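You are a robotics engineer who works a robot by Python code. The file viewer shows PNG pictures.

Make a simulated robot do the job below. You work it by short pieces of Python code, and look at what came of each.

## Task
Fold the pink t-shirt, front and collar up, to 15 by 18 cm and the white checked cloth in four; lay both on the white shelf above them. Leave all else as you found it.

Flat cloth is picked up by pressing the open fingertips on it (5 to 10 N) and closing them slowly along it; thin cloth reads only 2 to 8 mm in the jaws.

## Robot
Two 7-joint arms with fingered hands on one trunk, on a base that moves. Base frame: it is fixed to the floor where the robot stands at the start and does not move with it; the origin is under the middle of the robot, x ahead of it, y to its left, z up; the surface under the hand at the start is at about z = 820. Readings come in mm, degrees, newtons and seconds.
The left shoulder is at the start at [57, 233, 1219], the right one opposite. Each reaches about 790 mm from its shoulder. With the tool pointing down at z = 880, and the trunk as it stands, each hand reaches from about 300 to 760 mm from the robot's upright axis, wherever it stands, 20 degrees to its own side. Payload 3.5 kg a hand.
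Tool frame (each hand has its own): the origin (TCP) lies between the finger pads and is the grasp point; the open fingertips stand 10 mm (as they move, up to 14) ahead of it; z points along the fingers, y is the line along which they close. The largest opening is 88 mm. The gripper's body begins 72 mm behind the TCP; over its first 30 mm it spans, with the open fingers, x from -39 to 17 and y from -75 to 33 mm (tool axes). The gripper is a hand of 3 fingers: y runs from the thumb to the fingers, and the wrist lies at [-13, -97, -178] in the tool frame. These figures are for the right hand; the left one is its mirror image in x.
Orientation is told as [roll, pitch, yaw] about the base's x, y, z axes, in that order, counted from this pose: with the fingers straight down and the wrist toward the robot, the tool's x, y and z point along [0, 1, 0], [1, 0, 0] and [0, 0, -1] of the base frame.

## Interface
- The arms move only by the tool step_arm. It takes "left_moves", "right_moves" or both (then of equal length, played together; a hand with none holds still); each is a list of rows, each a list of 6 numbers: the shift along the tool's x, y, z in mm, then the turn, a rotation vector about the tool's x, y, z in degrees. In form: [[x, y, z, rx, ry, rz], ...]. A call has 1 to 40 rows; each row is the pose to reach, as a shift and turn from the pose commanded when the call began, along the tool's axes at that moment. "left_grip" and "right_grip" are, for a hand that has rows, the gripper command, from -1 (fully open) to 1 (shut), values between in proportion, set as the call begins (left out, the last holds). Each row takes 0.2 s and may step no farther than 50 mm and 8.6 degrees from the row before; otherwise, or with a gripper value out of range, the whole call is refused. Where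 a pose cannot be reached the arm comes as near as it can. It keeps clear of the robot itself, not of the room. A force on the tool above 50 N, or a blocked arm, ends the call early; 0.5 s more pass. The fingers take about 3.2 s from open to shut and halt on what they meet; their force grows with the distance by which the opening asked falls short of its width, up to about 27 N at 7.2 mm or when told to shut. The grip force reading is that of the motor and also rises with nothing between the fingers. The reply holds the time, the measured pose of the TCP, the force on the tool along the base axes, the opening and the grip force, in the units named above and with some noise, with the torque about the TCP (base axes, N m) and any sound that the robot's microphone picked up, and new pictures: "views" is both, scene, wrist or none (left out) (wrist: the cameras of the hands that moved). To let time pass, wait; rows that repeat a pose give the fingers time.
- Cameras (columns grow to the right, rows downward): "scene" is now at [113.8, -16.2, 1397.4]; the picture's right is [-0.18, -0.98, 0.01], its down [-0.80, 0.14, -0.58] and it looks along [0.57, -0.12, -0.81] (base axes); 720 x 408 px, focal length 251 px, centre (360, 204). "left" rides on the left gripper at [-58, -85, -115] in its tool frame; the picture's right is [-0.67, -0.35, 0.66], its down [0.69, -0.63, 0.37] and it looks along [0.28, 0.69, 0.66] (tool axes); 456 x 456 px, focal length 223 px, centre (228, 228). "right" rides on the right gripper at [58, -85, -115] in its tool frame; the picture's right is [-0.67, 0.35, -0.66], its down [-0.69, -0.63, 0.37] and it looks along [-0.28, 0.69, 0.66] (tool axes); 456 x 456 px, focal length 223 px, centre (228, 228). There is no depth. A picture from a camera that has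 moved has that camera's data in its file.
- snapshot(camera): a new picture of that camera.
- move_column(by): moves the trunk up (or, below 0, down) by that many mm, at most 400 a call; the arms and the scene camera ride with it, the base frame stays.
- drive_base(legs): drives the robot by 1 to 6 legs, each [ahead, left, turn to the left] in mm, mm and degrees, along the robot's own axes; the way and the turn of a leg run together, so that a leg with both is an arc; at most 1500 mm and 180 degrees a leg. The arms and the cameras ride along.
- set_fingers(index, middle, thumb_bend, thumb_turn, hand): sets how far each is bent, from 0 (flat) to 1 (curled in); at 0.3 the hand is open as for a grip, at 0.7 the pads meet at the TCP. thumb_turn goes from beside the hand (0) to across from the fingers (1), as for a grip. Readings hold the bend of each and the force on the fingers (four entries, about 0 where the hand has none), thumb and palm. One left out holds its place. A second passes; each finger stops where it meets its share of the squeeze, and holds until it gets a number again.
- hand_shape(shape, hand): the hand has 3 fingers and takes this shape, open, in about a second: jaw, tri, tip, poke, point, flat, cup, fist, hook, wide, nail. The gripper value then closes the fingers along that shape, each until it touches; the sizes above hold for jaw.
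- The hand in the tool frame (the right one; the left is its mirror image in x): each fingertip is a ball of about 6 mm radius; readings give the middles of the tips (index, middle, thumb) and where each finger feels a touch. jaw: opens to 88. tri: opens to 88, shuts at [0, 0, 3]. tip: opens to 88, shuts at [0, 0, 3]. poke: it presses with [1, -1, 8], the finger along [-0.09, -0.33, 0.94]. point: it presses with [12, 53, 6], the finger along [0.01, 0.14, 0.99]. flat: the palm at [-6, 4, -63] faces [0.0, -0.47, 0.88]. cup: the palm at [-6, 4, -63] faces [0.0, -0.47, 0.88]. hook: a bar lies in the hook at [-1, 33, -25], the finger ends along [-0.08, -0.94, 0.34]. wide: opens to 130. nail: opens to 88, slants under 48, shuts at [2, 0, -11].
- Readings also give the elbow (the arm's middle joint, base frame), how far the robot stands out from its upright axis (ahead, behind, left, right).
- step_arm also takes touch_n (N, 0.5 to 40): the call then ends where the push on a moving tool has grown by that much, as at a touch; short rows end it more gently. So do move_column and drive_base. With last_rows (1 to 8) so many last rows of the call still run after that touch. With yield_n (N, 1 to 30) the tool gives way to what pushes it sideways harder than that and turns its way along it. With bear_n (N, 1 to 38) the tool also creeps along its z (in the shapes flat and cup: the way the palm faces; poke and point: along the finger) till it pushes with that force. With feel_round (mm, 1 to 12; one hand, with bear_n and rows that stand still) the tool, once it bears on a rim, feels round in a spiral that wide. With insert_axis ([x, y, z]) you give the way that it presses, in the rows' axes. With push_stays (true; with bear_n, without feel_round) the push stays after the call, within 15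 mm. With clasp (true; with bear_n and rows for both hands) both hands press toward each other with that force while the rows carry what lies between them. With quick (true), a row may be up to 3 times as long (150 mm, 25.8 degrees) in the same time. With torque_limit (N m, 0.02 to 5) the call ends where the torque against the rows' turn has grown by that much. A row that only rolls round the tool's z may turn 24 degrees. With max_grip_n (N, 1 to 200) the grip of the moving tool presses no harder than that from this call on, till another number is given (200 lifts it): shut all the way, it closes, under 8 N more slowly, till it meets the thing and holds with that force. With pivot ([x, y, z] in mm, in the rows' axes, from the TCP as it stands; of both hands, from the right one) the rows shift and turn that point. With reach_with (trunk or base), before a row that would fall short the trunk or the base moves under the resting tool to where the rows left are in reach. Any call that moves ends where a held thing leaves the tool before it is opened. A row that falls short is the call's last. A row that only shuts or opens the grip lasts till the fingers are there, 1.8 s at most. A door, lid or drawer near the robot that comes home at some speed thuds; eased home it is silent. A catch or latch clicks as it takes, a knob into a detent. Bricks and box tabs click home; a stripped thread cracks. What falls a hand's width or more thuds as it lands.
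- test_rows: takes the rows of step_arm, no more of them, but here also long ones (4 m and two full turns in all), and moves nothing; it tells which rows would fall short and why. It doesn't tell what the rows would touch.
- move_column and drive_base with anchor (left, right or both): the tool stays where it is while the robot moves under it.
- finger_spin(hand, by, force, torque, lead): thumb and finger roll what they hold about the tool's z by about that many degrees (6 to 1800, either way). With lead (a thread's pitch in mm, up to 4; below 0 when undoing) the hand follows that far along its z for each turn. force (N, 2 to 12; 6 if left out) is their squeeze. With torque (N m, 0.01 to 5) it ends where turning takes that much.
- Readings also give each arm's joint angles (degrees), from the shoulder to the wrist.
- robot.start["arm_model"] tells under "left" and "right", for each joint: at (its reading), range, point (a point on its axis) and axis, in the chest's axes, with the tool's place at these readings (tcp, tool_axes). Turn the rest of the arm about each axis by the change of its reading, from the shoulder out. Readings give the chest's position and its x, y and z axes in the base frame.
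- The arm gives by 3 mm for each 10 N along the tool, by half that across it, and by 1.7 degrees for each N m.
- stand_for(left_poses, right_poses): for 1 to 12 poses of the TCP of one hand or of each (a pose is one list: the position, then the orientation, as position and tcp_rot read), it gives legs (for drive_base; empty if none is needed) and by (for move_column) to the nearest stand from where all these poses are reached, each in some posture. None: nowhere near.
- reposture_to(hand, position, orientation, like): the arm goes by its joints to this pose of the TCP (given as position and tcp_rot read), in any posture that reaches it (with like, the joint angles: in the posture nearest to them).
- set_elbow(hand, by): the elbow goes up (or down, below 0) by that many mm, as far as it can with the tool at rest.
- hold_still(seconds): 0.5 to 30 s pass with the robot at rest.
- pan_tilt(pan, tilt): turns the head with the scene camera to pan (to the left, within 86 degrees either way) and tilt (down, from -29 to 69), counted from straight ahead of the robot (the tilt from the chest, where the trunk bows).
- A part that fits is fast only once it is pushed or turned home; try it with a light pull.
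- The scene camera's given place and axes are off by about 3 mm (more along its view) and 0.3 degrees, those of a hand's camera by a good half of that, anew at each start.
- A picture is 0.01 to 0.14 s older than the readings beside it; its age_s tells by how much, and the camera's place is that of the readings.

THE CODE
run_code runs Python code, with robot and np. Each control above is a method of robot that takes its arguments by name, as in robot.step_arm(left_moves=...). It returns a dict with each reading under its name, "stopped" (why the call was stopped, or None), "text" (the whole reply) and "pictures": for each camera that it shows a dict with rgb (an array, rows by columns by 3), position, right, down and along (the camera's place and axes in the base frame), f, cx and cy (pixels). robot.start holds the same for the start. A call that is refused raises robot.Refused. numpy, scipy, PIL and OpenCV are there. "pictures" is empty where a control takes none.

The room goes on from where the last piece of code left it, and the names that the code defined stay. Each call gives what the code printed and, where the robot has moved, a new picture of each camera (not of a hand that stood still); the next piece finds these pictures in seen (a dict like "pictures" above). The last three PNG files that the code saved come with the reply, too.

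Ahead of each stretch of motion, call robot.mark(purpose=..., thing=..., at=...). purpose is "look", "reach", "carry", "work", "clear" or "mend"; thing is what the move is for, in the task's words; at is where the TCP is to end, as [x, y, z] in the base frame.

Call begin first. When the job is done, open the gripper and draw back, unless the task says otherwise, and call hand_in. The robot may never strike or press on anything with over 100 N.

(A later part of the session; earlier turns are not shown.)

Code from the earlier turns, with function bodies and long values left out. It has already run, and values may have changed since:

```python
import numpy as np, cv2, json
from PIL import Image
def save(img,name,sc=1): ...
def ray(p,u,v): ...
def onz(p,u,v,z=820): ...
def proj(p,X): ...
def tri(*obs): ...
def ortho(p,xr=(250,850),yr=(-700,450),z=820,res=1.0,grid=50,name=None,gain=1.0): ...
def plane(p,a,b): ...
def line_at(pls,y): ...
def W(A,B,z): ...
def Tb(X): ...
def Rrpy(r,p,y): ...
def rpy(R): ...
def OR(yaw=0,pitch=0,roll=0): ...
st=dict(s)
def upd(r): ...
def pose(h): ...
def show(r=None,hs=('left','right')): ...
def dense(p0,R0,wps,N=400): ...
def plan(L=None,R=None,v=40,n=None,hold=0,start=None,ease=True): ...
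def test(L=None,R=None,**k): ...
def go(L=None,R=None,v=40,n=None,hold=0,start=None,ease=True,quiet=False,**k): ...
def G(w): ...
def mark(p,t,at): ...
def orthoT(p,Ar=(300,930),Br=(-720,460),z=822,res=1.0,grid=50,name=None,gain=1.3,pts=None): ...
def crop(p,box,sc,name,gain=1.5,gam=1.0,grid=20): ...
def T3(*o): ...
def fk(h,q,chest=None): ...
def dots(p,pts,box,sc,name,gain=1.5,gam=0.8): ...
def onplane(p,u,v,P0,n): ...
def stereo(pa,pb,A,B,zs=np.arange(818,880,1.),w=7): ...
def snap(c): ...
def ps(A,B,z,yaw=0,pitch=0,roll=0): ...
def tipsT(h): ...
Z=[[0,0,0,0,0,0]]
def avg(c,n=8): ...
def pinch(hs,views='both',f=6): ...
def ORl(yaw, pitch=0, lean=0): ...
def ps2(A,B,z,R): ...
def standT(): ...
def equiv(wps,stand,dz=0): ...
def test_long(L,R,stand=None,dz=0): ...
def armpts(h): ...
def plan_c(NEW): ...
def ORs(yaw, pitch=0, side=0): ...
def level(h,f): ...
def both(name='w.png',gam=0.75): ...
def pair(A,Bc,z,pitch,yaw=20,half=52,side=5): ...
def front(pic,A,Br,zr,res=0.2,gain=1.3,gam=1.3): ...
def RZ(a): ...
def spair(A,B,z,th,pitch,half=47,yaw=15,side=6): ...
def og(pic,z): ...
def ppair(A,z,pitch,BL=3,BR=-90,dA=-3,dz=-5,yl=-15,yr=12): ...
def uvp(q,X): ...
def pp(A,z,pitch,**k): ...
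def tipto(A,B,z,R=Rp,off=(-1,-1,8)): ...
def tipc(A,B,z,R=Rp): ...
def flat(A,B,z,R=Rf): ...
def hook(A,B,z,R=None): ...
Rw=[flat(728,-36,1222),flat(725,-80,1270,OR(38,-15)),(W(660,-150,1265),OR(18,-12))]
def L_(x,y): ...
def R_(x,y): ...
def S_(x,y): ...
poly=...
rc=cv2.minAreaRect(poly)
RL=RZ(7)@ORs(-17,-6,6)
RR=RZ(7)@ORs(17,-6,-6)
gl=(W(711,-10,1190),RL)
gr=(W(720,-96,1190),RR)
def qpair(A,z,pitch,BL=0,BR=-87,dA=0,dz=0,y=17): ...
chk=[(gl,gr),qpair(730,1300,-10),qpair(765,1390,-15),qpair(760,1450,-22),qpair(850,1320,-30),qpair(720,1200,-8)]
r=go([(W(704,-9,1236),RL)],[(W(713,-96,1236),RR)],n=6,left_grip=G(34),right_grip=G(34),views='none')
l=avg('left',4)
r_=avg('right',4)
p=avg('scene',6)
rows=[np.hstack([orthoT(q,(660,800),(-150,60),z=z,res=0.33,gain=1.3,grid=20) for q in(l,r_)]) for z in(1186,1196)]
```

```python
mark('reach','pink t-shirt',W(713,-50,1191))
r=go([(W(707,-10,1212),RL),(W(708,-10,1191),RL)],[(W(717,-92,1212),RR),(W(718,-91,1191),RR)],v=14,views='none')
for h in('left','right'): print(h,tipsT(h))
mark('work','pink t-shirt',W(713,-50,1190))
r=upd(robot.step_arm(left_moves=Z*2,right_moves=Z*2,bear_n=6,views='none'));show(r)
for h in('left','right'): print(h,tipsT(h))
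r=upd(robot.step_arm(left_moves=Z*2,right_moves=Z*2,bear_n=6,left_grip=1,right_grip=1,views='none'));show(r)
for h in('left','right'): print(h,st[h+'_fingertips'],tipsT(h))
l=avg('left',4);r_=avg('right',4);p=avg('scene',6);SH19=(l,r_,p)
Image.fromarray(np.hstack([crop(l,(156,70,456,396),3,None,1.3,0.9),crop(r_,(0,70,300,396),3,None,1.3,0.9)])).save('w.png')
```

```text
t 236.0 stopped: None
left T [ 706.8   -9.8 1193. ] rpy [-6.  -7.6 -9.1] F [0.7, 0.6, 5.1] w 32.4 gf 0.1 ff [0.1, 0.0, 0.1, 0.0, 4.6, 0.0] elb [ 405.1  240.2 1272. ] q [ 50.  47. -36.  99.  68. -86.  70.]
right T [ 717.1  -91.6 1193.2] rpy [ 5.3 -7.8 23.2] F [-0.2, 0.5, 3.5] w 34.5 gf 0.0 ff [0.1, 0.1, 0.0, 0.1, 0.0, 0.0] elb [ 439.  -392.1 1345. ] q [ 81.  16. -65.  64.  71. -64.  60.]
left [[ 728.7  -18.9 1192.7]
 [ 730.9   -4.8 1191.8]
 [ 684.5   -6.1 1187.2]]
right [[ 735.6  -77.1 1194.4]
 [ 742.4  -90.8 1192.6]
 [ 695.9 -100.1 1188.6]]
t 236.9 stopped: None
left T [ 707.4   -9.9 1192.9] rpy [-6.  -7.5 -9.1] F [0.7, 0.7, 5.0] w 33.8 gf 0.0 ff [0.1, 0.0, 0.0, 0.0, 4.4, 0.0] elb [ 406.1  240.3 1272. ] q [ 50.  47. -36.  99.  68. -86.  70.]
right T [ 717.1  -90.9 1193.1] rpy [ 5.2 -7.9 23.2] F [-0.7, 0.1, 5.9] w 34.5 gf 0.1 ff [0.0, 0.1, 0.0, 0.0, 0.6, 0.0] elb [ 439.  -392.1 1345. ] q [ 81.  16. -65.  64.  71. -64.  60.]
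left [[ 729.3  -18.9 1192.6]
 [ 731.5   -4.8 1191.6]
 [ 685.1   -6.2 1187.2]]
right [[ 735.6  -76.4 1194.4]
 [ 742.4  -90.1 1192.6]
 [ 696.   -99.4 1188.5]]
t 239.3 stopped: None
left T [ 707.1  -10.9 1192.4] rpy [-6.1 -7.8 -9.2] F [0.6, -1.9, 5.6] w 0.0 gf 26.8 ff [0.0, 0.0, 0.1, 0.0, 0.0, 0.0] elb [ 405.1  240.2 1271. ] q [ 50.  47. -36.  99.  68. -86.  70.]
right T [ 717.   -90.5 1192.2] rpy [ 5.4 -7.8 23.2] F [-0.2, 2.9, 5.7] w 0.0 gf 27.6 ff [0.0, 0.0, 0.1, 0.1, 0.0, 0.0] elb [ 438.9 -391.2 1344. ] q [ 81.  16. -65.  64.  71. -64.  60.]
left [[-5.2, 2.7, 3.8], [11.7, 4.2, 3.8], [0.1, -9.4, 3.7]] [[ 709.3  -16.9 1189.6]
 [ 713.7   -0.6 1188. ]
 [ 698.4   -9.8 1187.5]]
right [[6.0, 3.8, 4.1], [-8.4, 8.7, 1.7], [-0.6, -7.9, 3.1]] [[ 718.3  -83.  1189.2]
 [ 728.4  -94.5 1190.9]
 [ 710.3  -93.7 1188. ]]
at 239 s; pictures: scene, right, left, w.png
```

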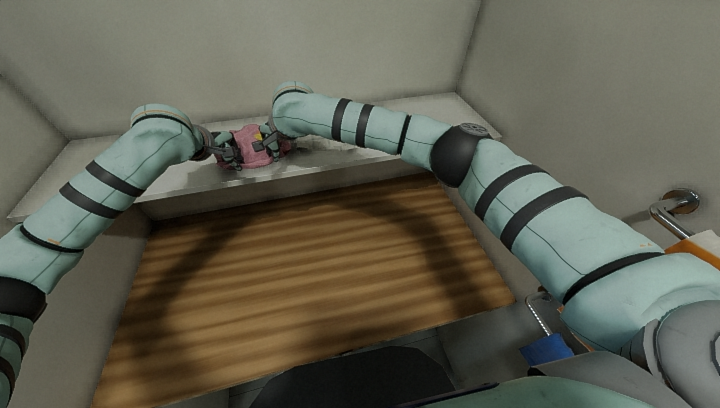

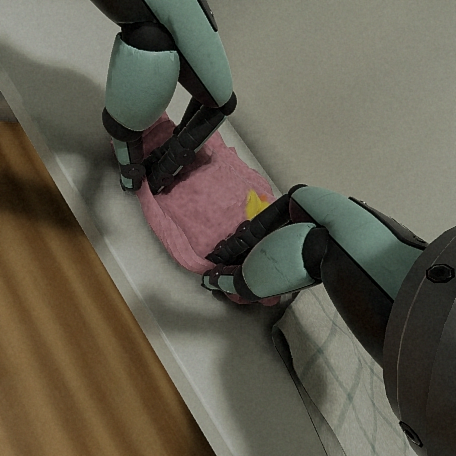

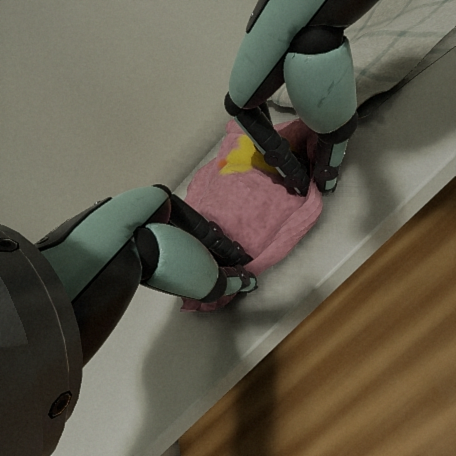

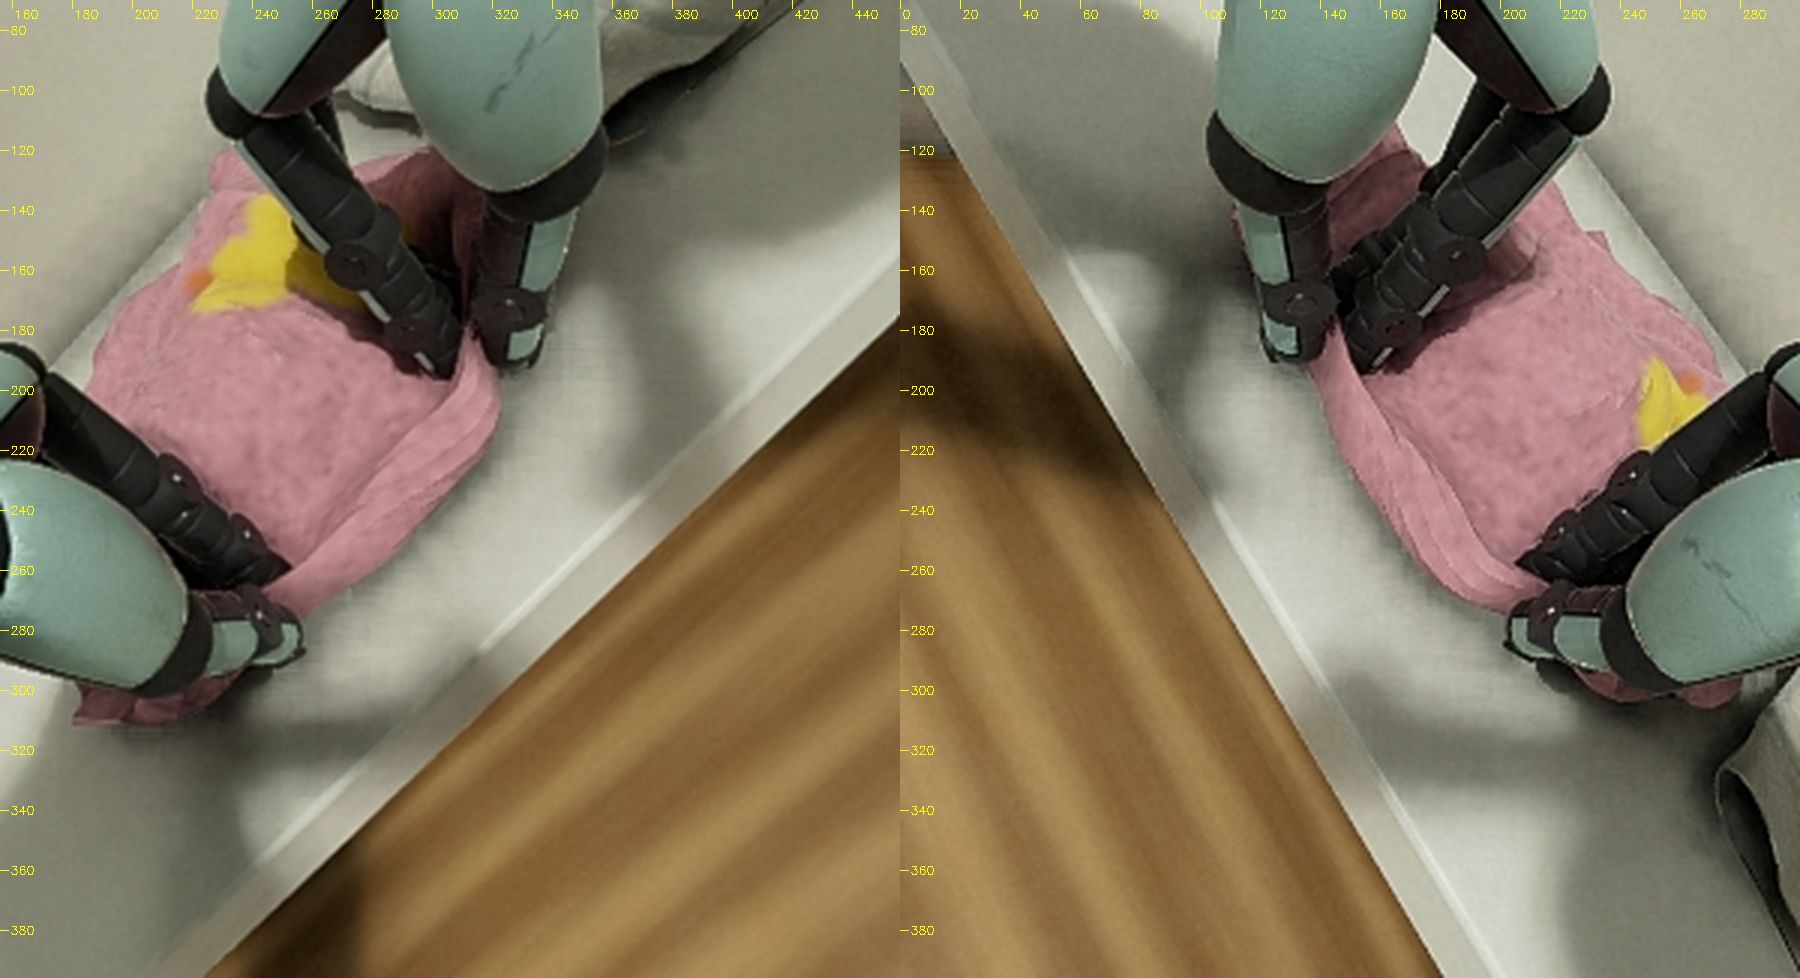

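```python
def qpair(A,z,pitch,BL=-2,BR=-86,dA=2,dz=0,yl=-14,yr=19): return (W(A,BL,z),ORs(yl,pitch,6)),(W(A+dA,BR,z+dz),ORs(yr,pitch,-6))
wp=[qpair(714,1235,-7,-8,-90,8,yl=-11,yr=23),qpair(738,1290,-9,-4,-87,5),qpair(760,1330,-12)]
r=test([w[0] for w in wp],[w[1] for w in wp],v=18)
if 'every row' in r['text']:
    mark('work','pink t-shirt',W(761,-44,1330))
    r=go([w[0] for w in wp],[w[1] for w in wp],v=18,views='none')
    for h in('left','right'): print(h,st[h+'_fingertips'])
    l=avg('left',4);r_=avg('right',4);p=avg('scene',6);SH20=(l,r_,p)
    Image.fromarray(np.hstack([crop(l,(156,70,456,456),3,None,1.3,0.9),crop(r_,(0,70,300,456),3,None,1.3,0.9)])).save('w.png')
    crop(p,(170,60,340,210),7,'c.png',1.3,0.85,10);
```

```text
every row is in reach
left fingertips at the last pose, as now bent (base frame): [[758.0, -96.0, 1324.0], [765.0, -80.0, 1324.0], [749.0, -87.0, 1322.0]]
right fingertips at the last pose, as now bent (base frame): [[752.0, -167.0, 1325.0], [759.0, -182.0, 1326.0], [741.0, -175.0, 1322.0]]
t 242.5 stopped: None
left T [ 761.7   -2.2 1327. ] rpy [ -5.9 -12.8 -12.8] F [-1.4, 0.0, 1.2] w 0.0 gf 26.8 ff [0.1, 0.0, 0.0, 0.1, 0.0, 0.0] elb [ 439.9  218.  1343. ] q [ 66.  48. -31.  85.  80. -88.  58.]
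right T [ 764.1  -86.5 1326.8] rpy [  6.  -13.6  17.7] F [0.1, 1.9, -1.6] w 0.0 gf 27.3 ff [0.0, 0.0, 0.0, 0.0, 0.0, 0.0] elb [ 438.6 -353.9 1415. ] q [ 95.  13. -57.  49.  77. -68.  57.]
left [[-6.2, 3.6, 3.6], [11.7, 4.2, 3.8], [0.1, -9.4, 3.7]]
right [[6.0, 3.8, 4.1], [-9.8, 8.7, 2.2], [-0.6, -7.9, 3.1]]
at 243 s; pictures: scene, right, left, w.png, c.png
```

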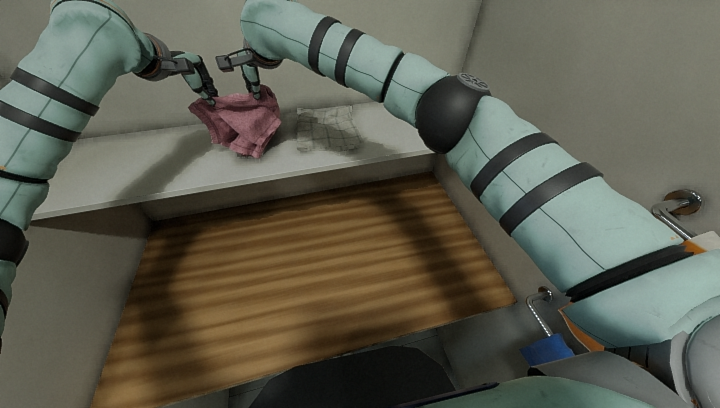

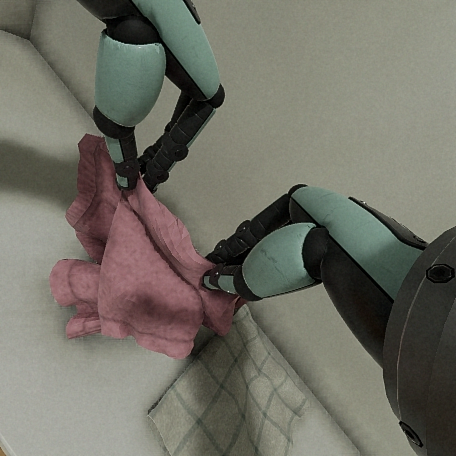

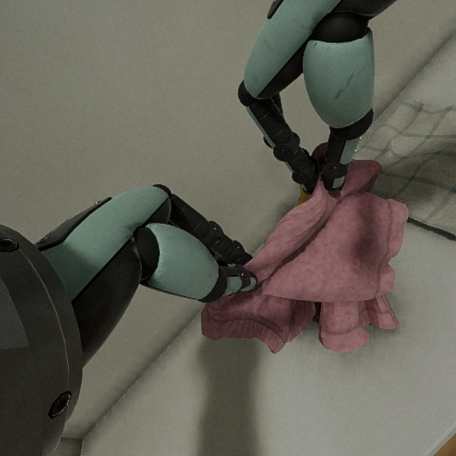

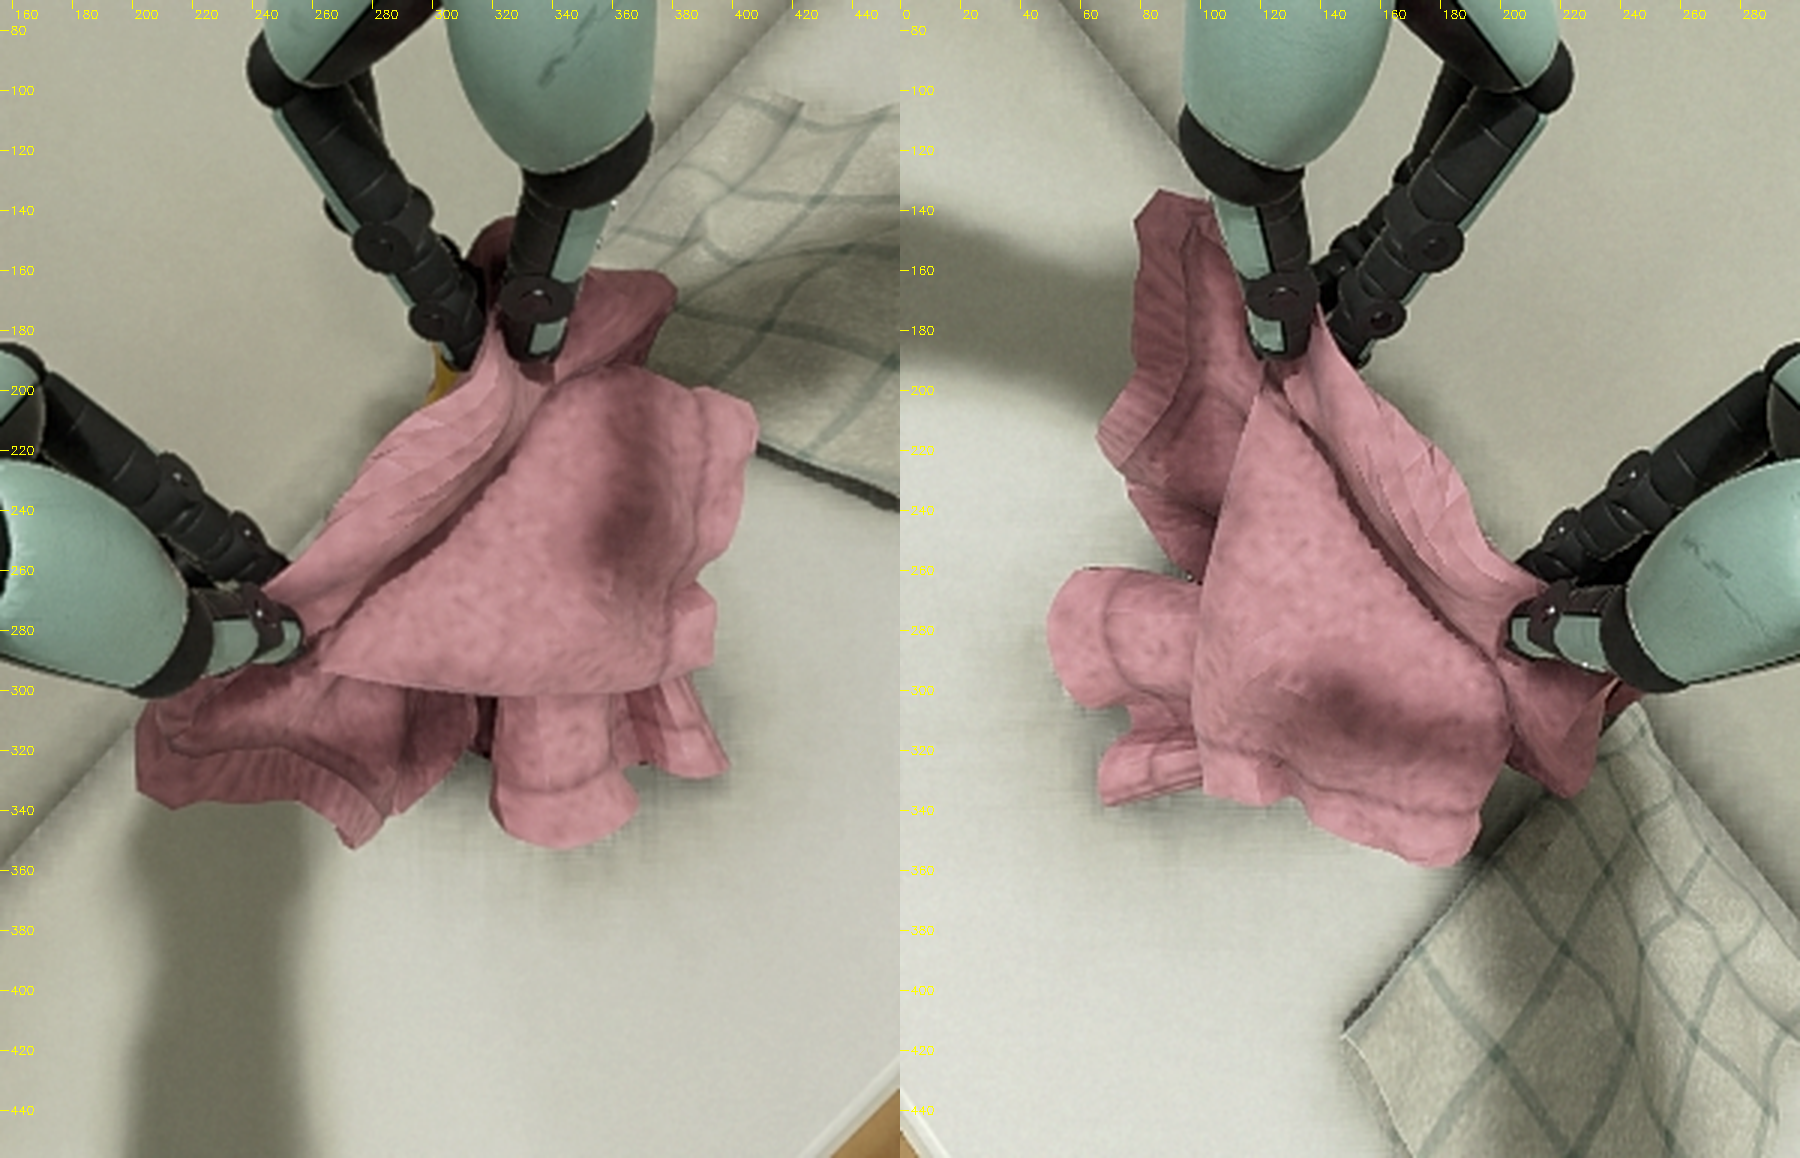

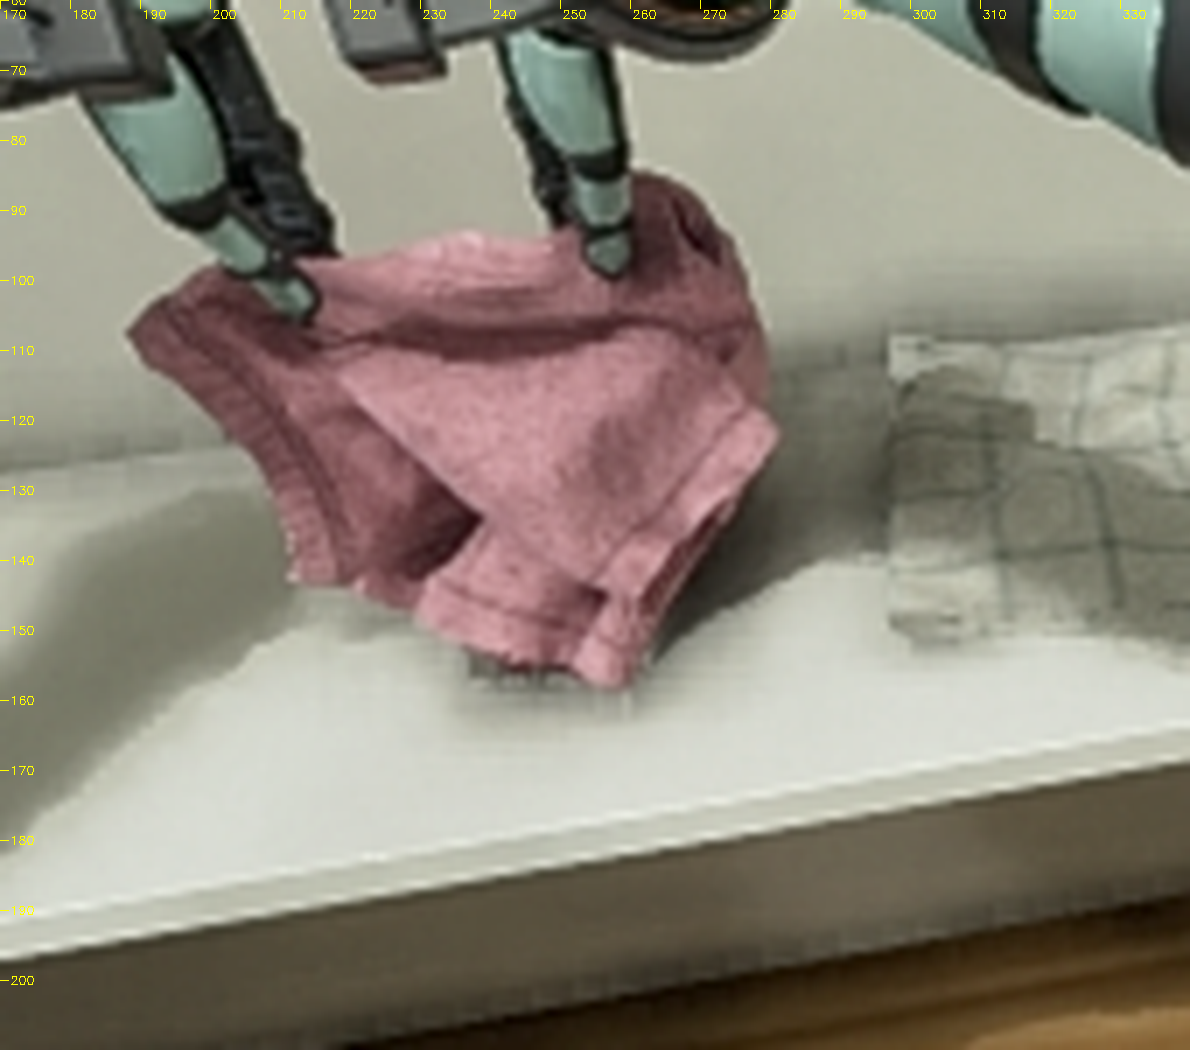

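```python
def L_(x,y): return (l,156+x/3,70+y/3)
def R_(x,y): return (r_,(x-900)/3,70+y/3)
def S_(x,y): return (p,170+x/7,60+y/7)
for nm,o in dict(neckNear=(L_(172,808),R_(1135,220),S_(128,332)),neckFar=(L_(355,848),R_(1097,437),S_(290,580)),
  hem1=(L_(497,830),R_(1075,570),S_(415,610)),hem2=(L_(638,800),R_(1090,708),S_(525,665)),hem3=(L_(729,770),R_(1102,804),S_(615,687)),hem4=(L_(665,770),R_(1100,762),S_(577,665)),
  slvTip=(L_(712,662),R_(1203,793),S_(635,622)),slvR=(L_(752,405),R_(1460,866),S_(778,432)),bodyCorner=(L_(677,290),R_(1580,793),S_(760,340)),foldTop=(L_(500,220),S_(650,175)),
  ).items(): print(nm,*T3(*o))
rows=[np.hstack([front(q,A,(-150,80),(1170,1370),0.4,1.5,0.85) for q in(l,r_,p)]) for A in(750,780)]
Image.fromarray(np.vstack(rows)).save('f.png')
```

```text
neckNear [ 748.2   41.3 1316.7] [2.2, 3.3, 4.0]
neckFar [ 767.7   42.3 1220.8] [1.3, 0.9, 1.2]
hem1 [ 740.4    2.7 1220.2] [0.8, 0.3, 1.0]
hem2 [ 729.3  -28.9 1200.5] [1.2, 1.6, 1.6]
hem3 [ 722.5  -53.2 1190.3] [1.1, 0.8, 0.8]
hem4 [ 728.3  -42.7 1197. ] [2.1, 2.1, 0.9]
slvTip [ 734.1  -68.8 1209.8] [3.2, 1.8, 3.5]
slvR [ 748.9 -125.5 1259.8] [3.0, 1.1, 2.3]
bodyCorner [ 763.7 -129.6 1289.8] [1.9, 3.9, 3.5]
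foldTop [ 774.6 -107.4 1336.4] [0.4, 0.4]
at 243 s; pictures: f.png
```

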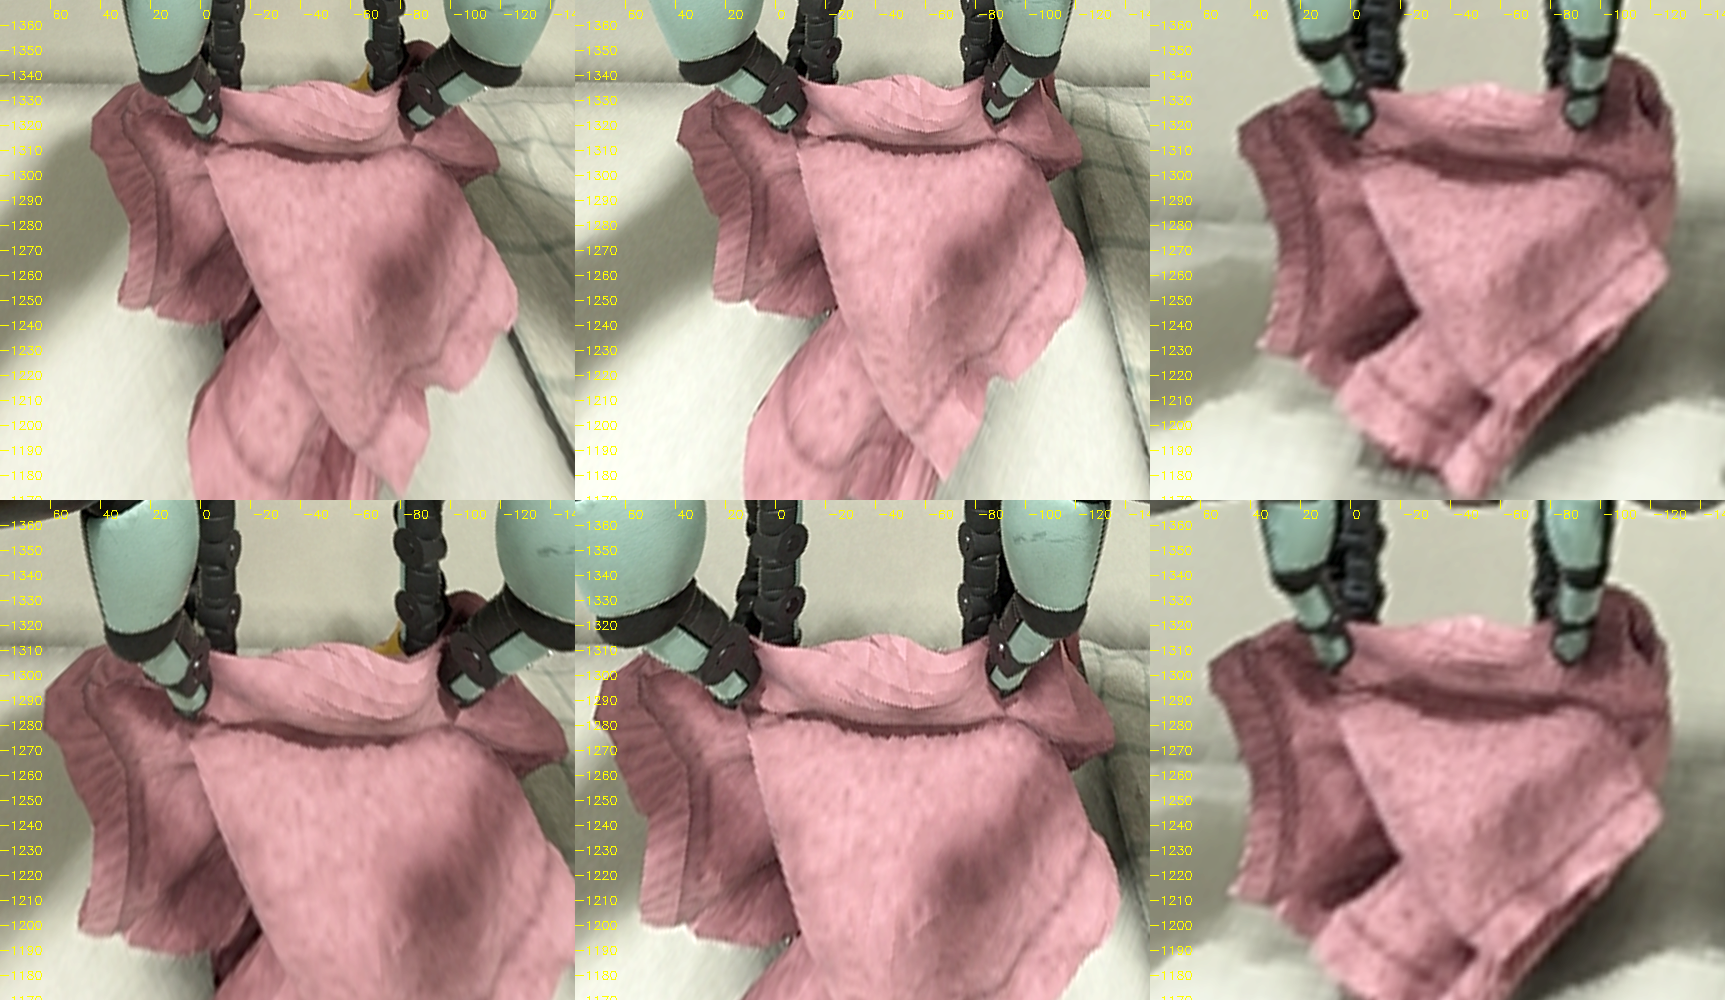

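```python
show()
fwd=[qpair(795,1331,-22,dA=0),qpair(824,1324,-31,dA=0),qpair(841,1310,-36,BL=-4,BR=-89,dA=0)]
rev=[qpair(822,1288,-33,BL=-4,BR=-89,dA=0),qpair(787,1262,-28,dA=0),qpair(750,1230,-22,dA=0),qpair(722,1200,-16,dA=0)]
r=test([w[0] for w in fwd+rev],[w[1] for w in fwd+rev],v=14)
if 'every row' in r['text']:
    mark('work','pink t-shirt',W(841,-46,1310))
    r=go([w[0] for w in fwd],[w[1] for w in fwd],v=14,views='none')
    l=avg('left',4);r_=avg('right',4);p=avg('scene',6);SH21=(l,r_,p)
    Image.fromarray(np.hstack([crop(l,(156,70,456,456),3,None,1.3,0.9),crop(r_,(0,70,300,456),3,None,1.3,0.9)])).save('w.png')
    crop(p,(170,60,340,210),7,'c.png',1.3,0.85,10);
```

```text
left T [ 761.7   -2.2 1327. ] rpy [ -5.9 -12.8 -12.8] F [-1.4, 0.0, 1.2] w 0.0 gf 26.8 ff [0.1, 0.0, 0.0, 0.1, 0.0, 0.0] elb [ 439.9  218.  1343. ] q [ 66.  48. -31.  85.  80. -88.  58.]
right T [ 764.1  -86.5 1326.8] rpy [  6.  -13.6  17.7] F [0.1, 1.9, -1.6] w 0.0 gf 27.3 ff [0.0, 0.0, 0.0, 0.0, 0.0, 0.0] elb [ 438.6 -353.9 1415. ] q [ 95.  13. -57.  49.  77. -68.  57.]
every row is in reach
left fingertips at the last pose, as now bent (base frame): [[719.0, -92.0, 1198.0], [726.0, -75.0, 1197.0], [710.0, -83.0, 1194.0]]
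right fingertips at the last pose, as now bent (base frame): [[710.0, -162.0, 1198.0], [718.0, -177.0, 1199.0], [700.0, -170.0, 1195.0]]
t 247.6 stopped: None
left T [ 840.5   -3.6 1310.9] rpy [ -7.1 -37.3  -9.8] F [0.1, 0.3, 2.0] w 0.0 gf 27.1 ff [0.0, 0.0, 0.0, 0.0, 0.0, 0.0] elb [ 434.6  202.3 1289. ] q [ 58.  41. -28.  79.  45. -52.  48.]
right T [ 840.6  -89.4 1310.5] rpy [  7.  -37.8  14.9] F [-1.3, 1.8, -1.4] w 0.0 gf 27.2 ff [0.0, 0.1, 0.0, 0.1, 0.0, 0.0] elb [ 438.4 -343.9 1376. ] q [ 89.   9. -62.  40.  39. -34.  64.]
at 248 s; pictures: scene, right, left, w.png, c.png
```

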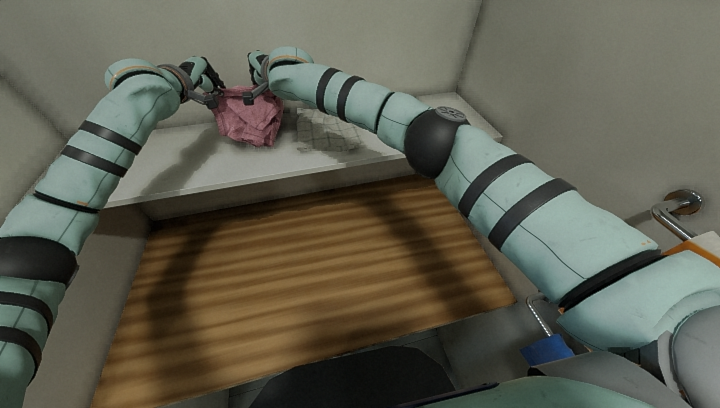

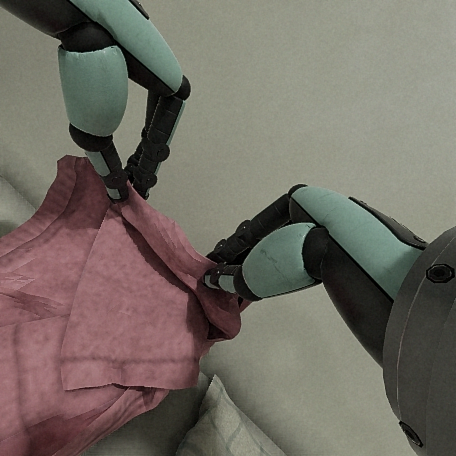

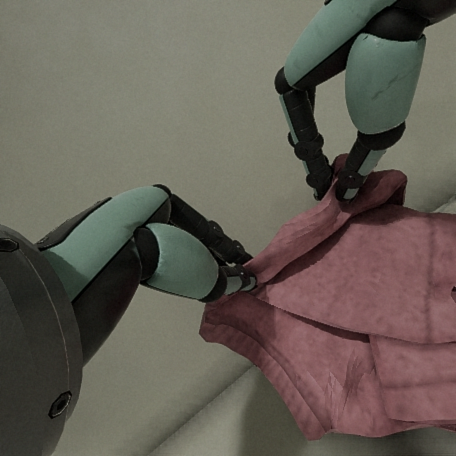

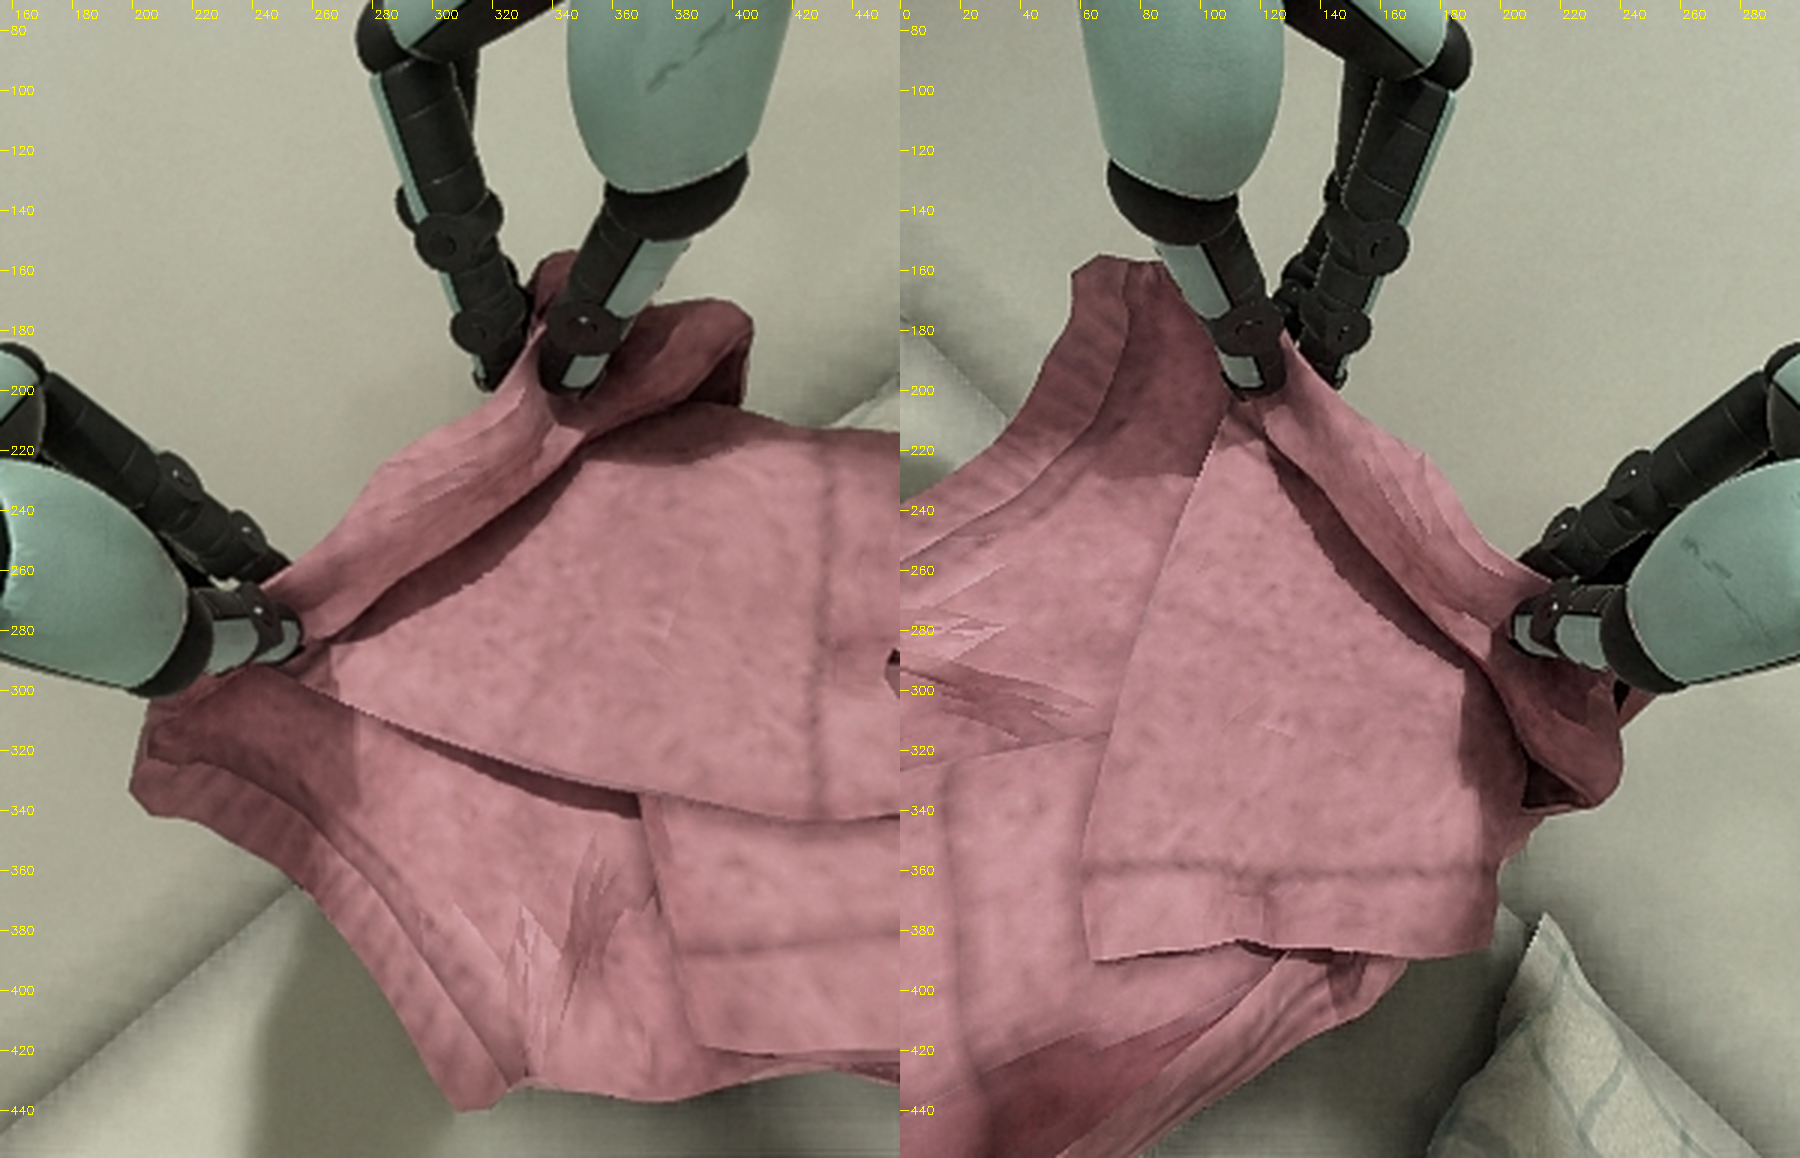

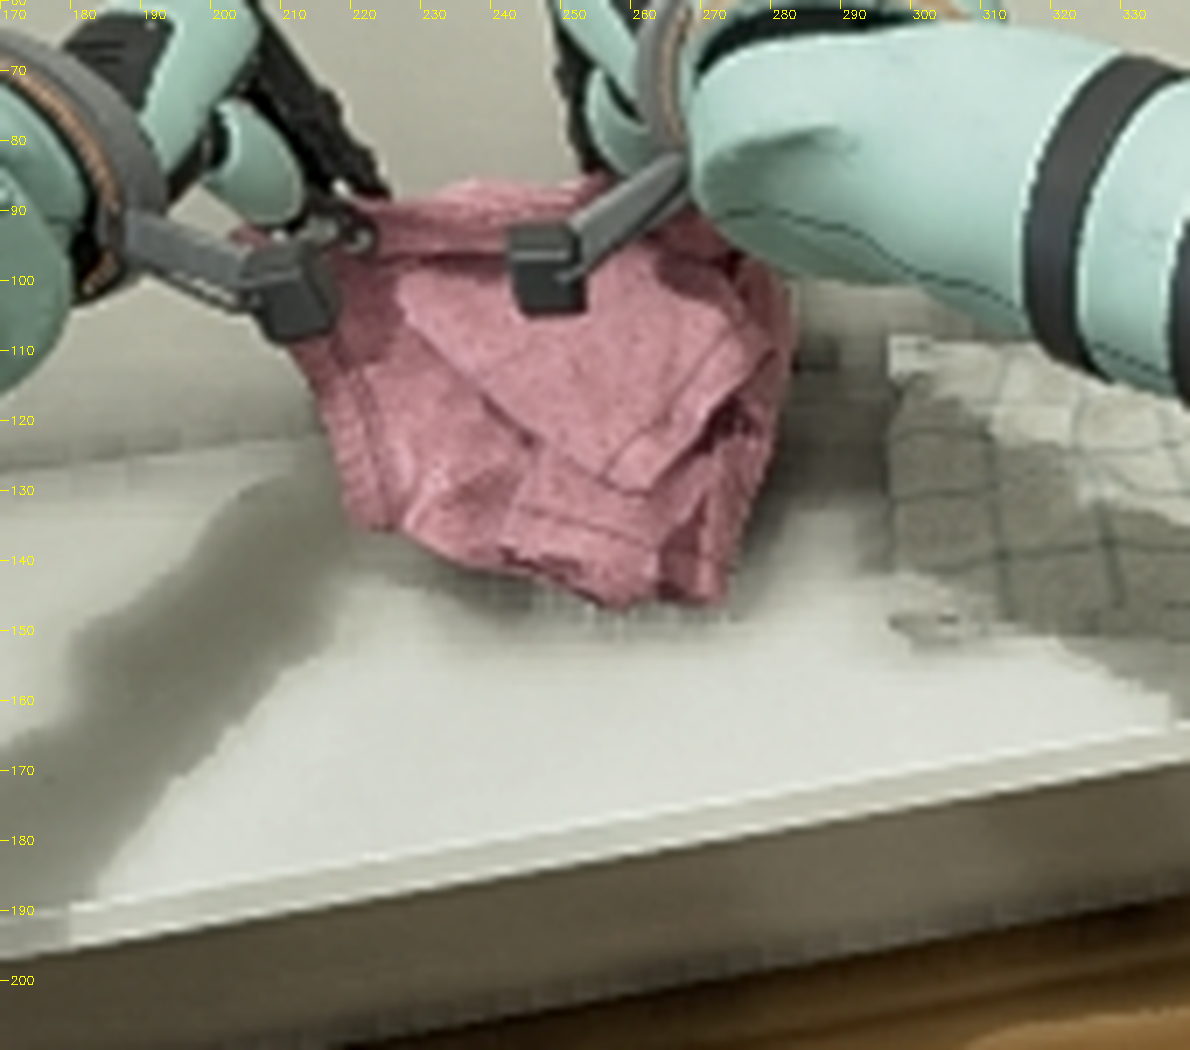

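```python
for nm,o in dict(neckFar=(L_(470,1110),S_(365,530)),slvTip=(R_(1094,961),S_(650,490)),slvR=(R_(1492,946),S_(775,352)),slvStitch=(L_(820,818),R_(1082,873),S_(607,472)),
  hemTop=(L_(640,793),R_(1105,732),S_(535,440)),hemL=(L_(705,1047),S_(503,550)),hemSt=(L_(682,955),R_(950,765),S_(515,508)),foldLow=(R_(1408,962),S_(775,440))).items(): print(nm,*T3(*o))
for z in(1183,1190,1200):
    print(z,[np.round(Tb(onz(*S_(x,y),z)))[:2].tolist() for x,y in[(410,535),(470,562),(540,578),(610,607),(722,603),(760,490)]])
crop(p,(205,95,295,160),13,'c.png',1.4,0.9,10);
a=[orthoT(q,(740,940),(-170,80),z=1188,res=0.42,gain=1.5,grid=20) for q in(l,r_,p)]
Image.fromarray(np.hstack(a)).save('o.png')
```

```text
neckFar [ 807.3   27.3 1211.8] [0.6, 0.6]
slvTip [ 795.6  -73.1 1219. ] [1.3, 1.3]
slvR [ 822.4 -128.  1251.9] [1.1, 1.1]
slvStitch [ 798.6  -59.7 1225.3] [2.0, 0.6, 2.2]
hemTop [ 814.7  -39.4 1233.4] [0.3, 0.6, 0.7]
hemL [ 799.   -16.6 1200.9] [0.9, 0.9]
hemSt [ 803.7  -24.7 1214.3] [1.3, 0.9, 1.2]
foldLow [ 846.9 -121.6 1208.2] [6.4, 6.4]
1183 [[847.0, 25.0], [823.0, 2.0], [806.0, -24.0], [781.0, -50.0], [773.0, -90.0], [845.0, -107.0]]
1190 [[836.0, 22.0], [812.0, -1.0], [795.0, -27.0], [771.0, -52.0], [763.0, -91.0], [833.0, -108.0]]
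1200 [[819.0, 17.0], [796.0, -6.0], [780.0, -31.0], [756.0, -55.0], [748.0, -93.0], [817.0, -110.0]]
at 248 s; pictures: c.png, o.png
```

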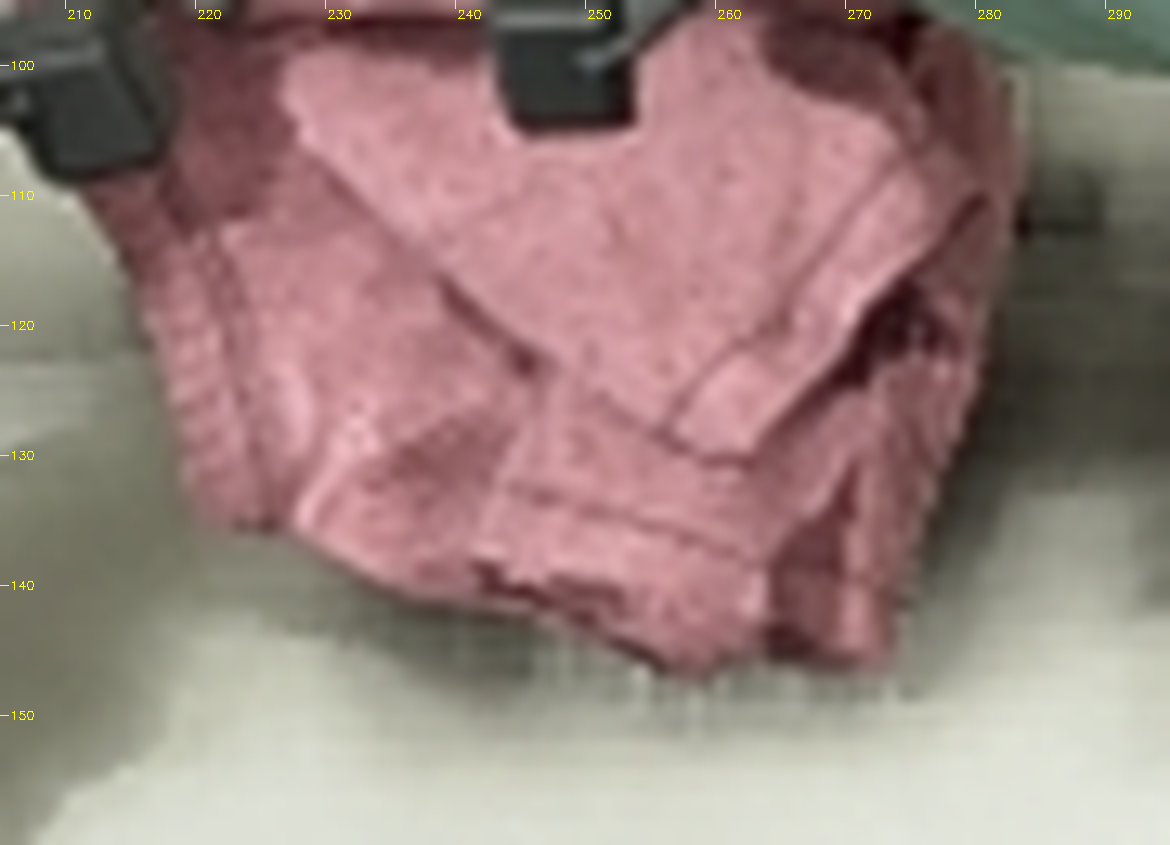

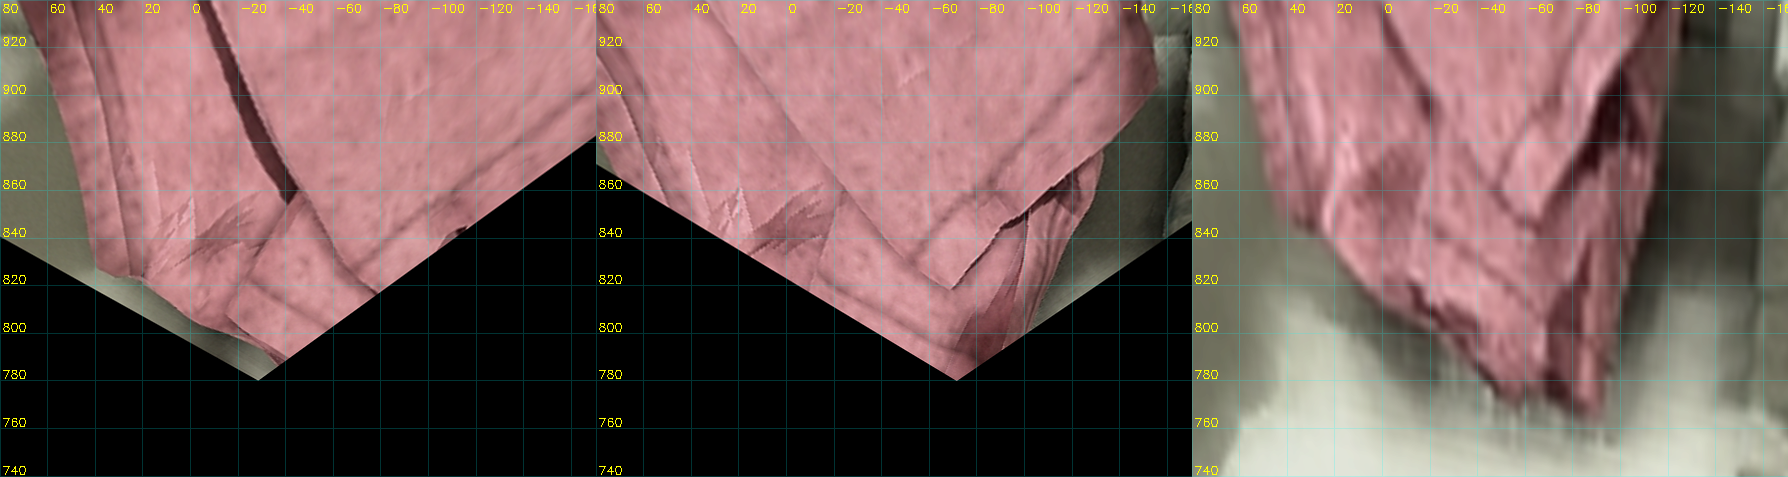

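```python
for A,pit in[(853,-42),(850,-40),(846,-40),(842,-38)]:
    upw=[qpair(A,1352,pit,BL=-4,BR=-89,dA=0)]
    r=robot.test_rows(**plan([w[0] for w in upw],[w[1] for w in upw],v=14))
    if 'every row' in r['text']: break
print(A,pit,r['text'][:40])
if 'every row' in r['text']:
    mark('work','pink t-shirt',W(A,-46,1352))
    r=go([w[0] for w in upw],[w[1] for w in upw],v=14,views='none')
    l=avg('left',4);r_=avg('right',4);p=avg('scene',6);SH22=(l,r_,p)
    Image.fromarray(np.hstack([crop(l,(156,70,456,456),3,None,1.3,0.9),crop(r_,(0,70,300,456),3,None,1.3,0.9)])).save('w.png')
    crop(p,(195,60,305,160),11,'c.png',1.4,0.9,10);
```

```text
853 -42 every row is in reach
left fingertips at
t 249.0 stopped: None
left T [ 853.1   -3.9 1351.7] rpy [ -8.5 -43.3  -8.2] F [-0.4, -0.5, 1.0] w 0.0 gf 26.7 ff [0.0, 0.0, 0.1, 0.0, 0.0, 0.0] elb [ 440.5  194.9 1299. ] q [ 60.  40. -27.  77.  41. -48.  48.]
right T [ 853.3  -89.3 1351.9] rpy [  8.  -43.7  13.7] F [-0.5, 0.8, -1.6] w 0.0 gf 26.7 ff [0.0, 0.0, 0.0, 0.0, 0.0, 0.1] elb [ 437.4 -334.9 1388. ] q [ 91.   8. -59.  36.  32. -29.  67.]
at 249 s; pictures: scene, right, left, w.png, c.png
```

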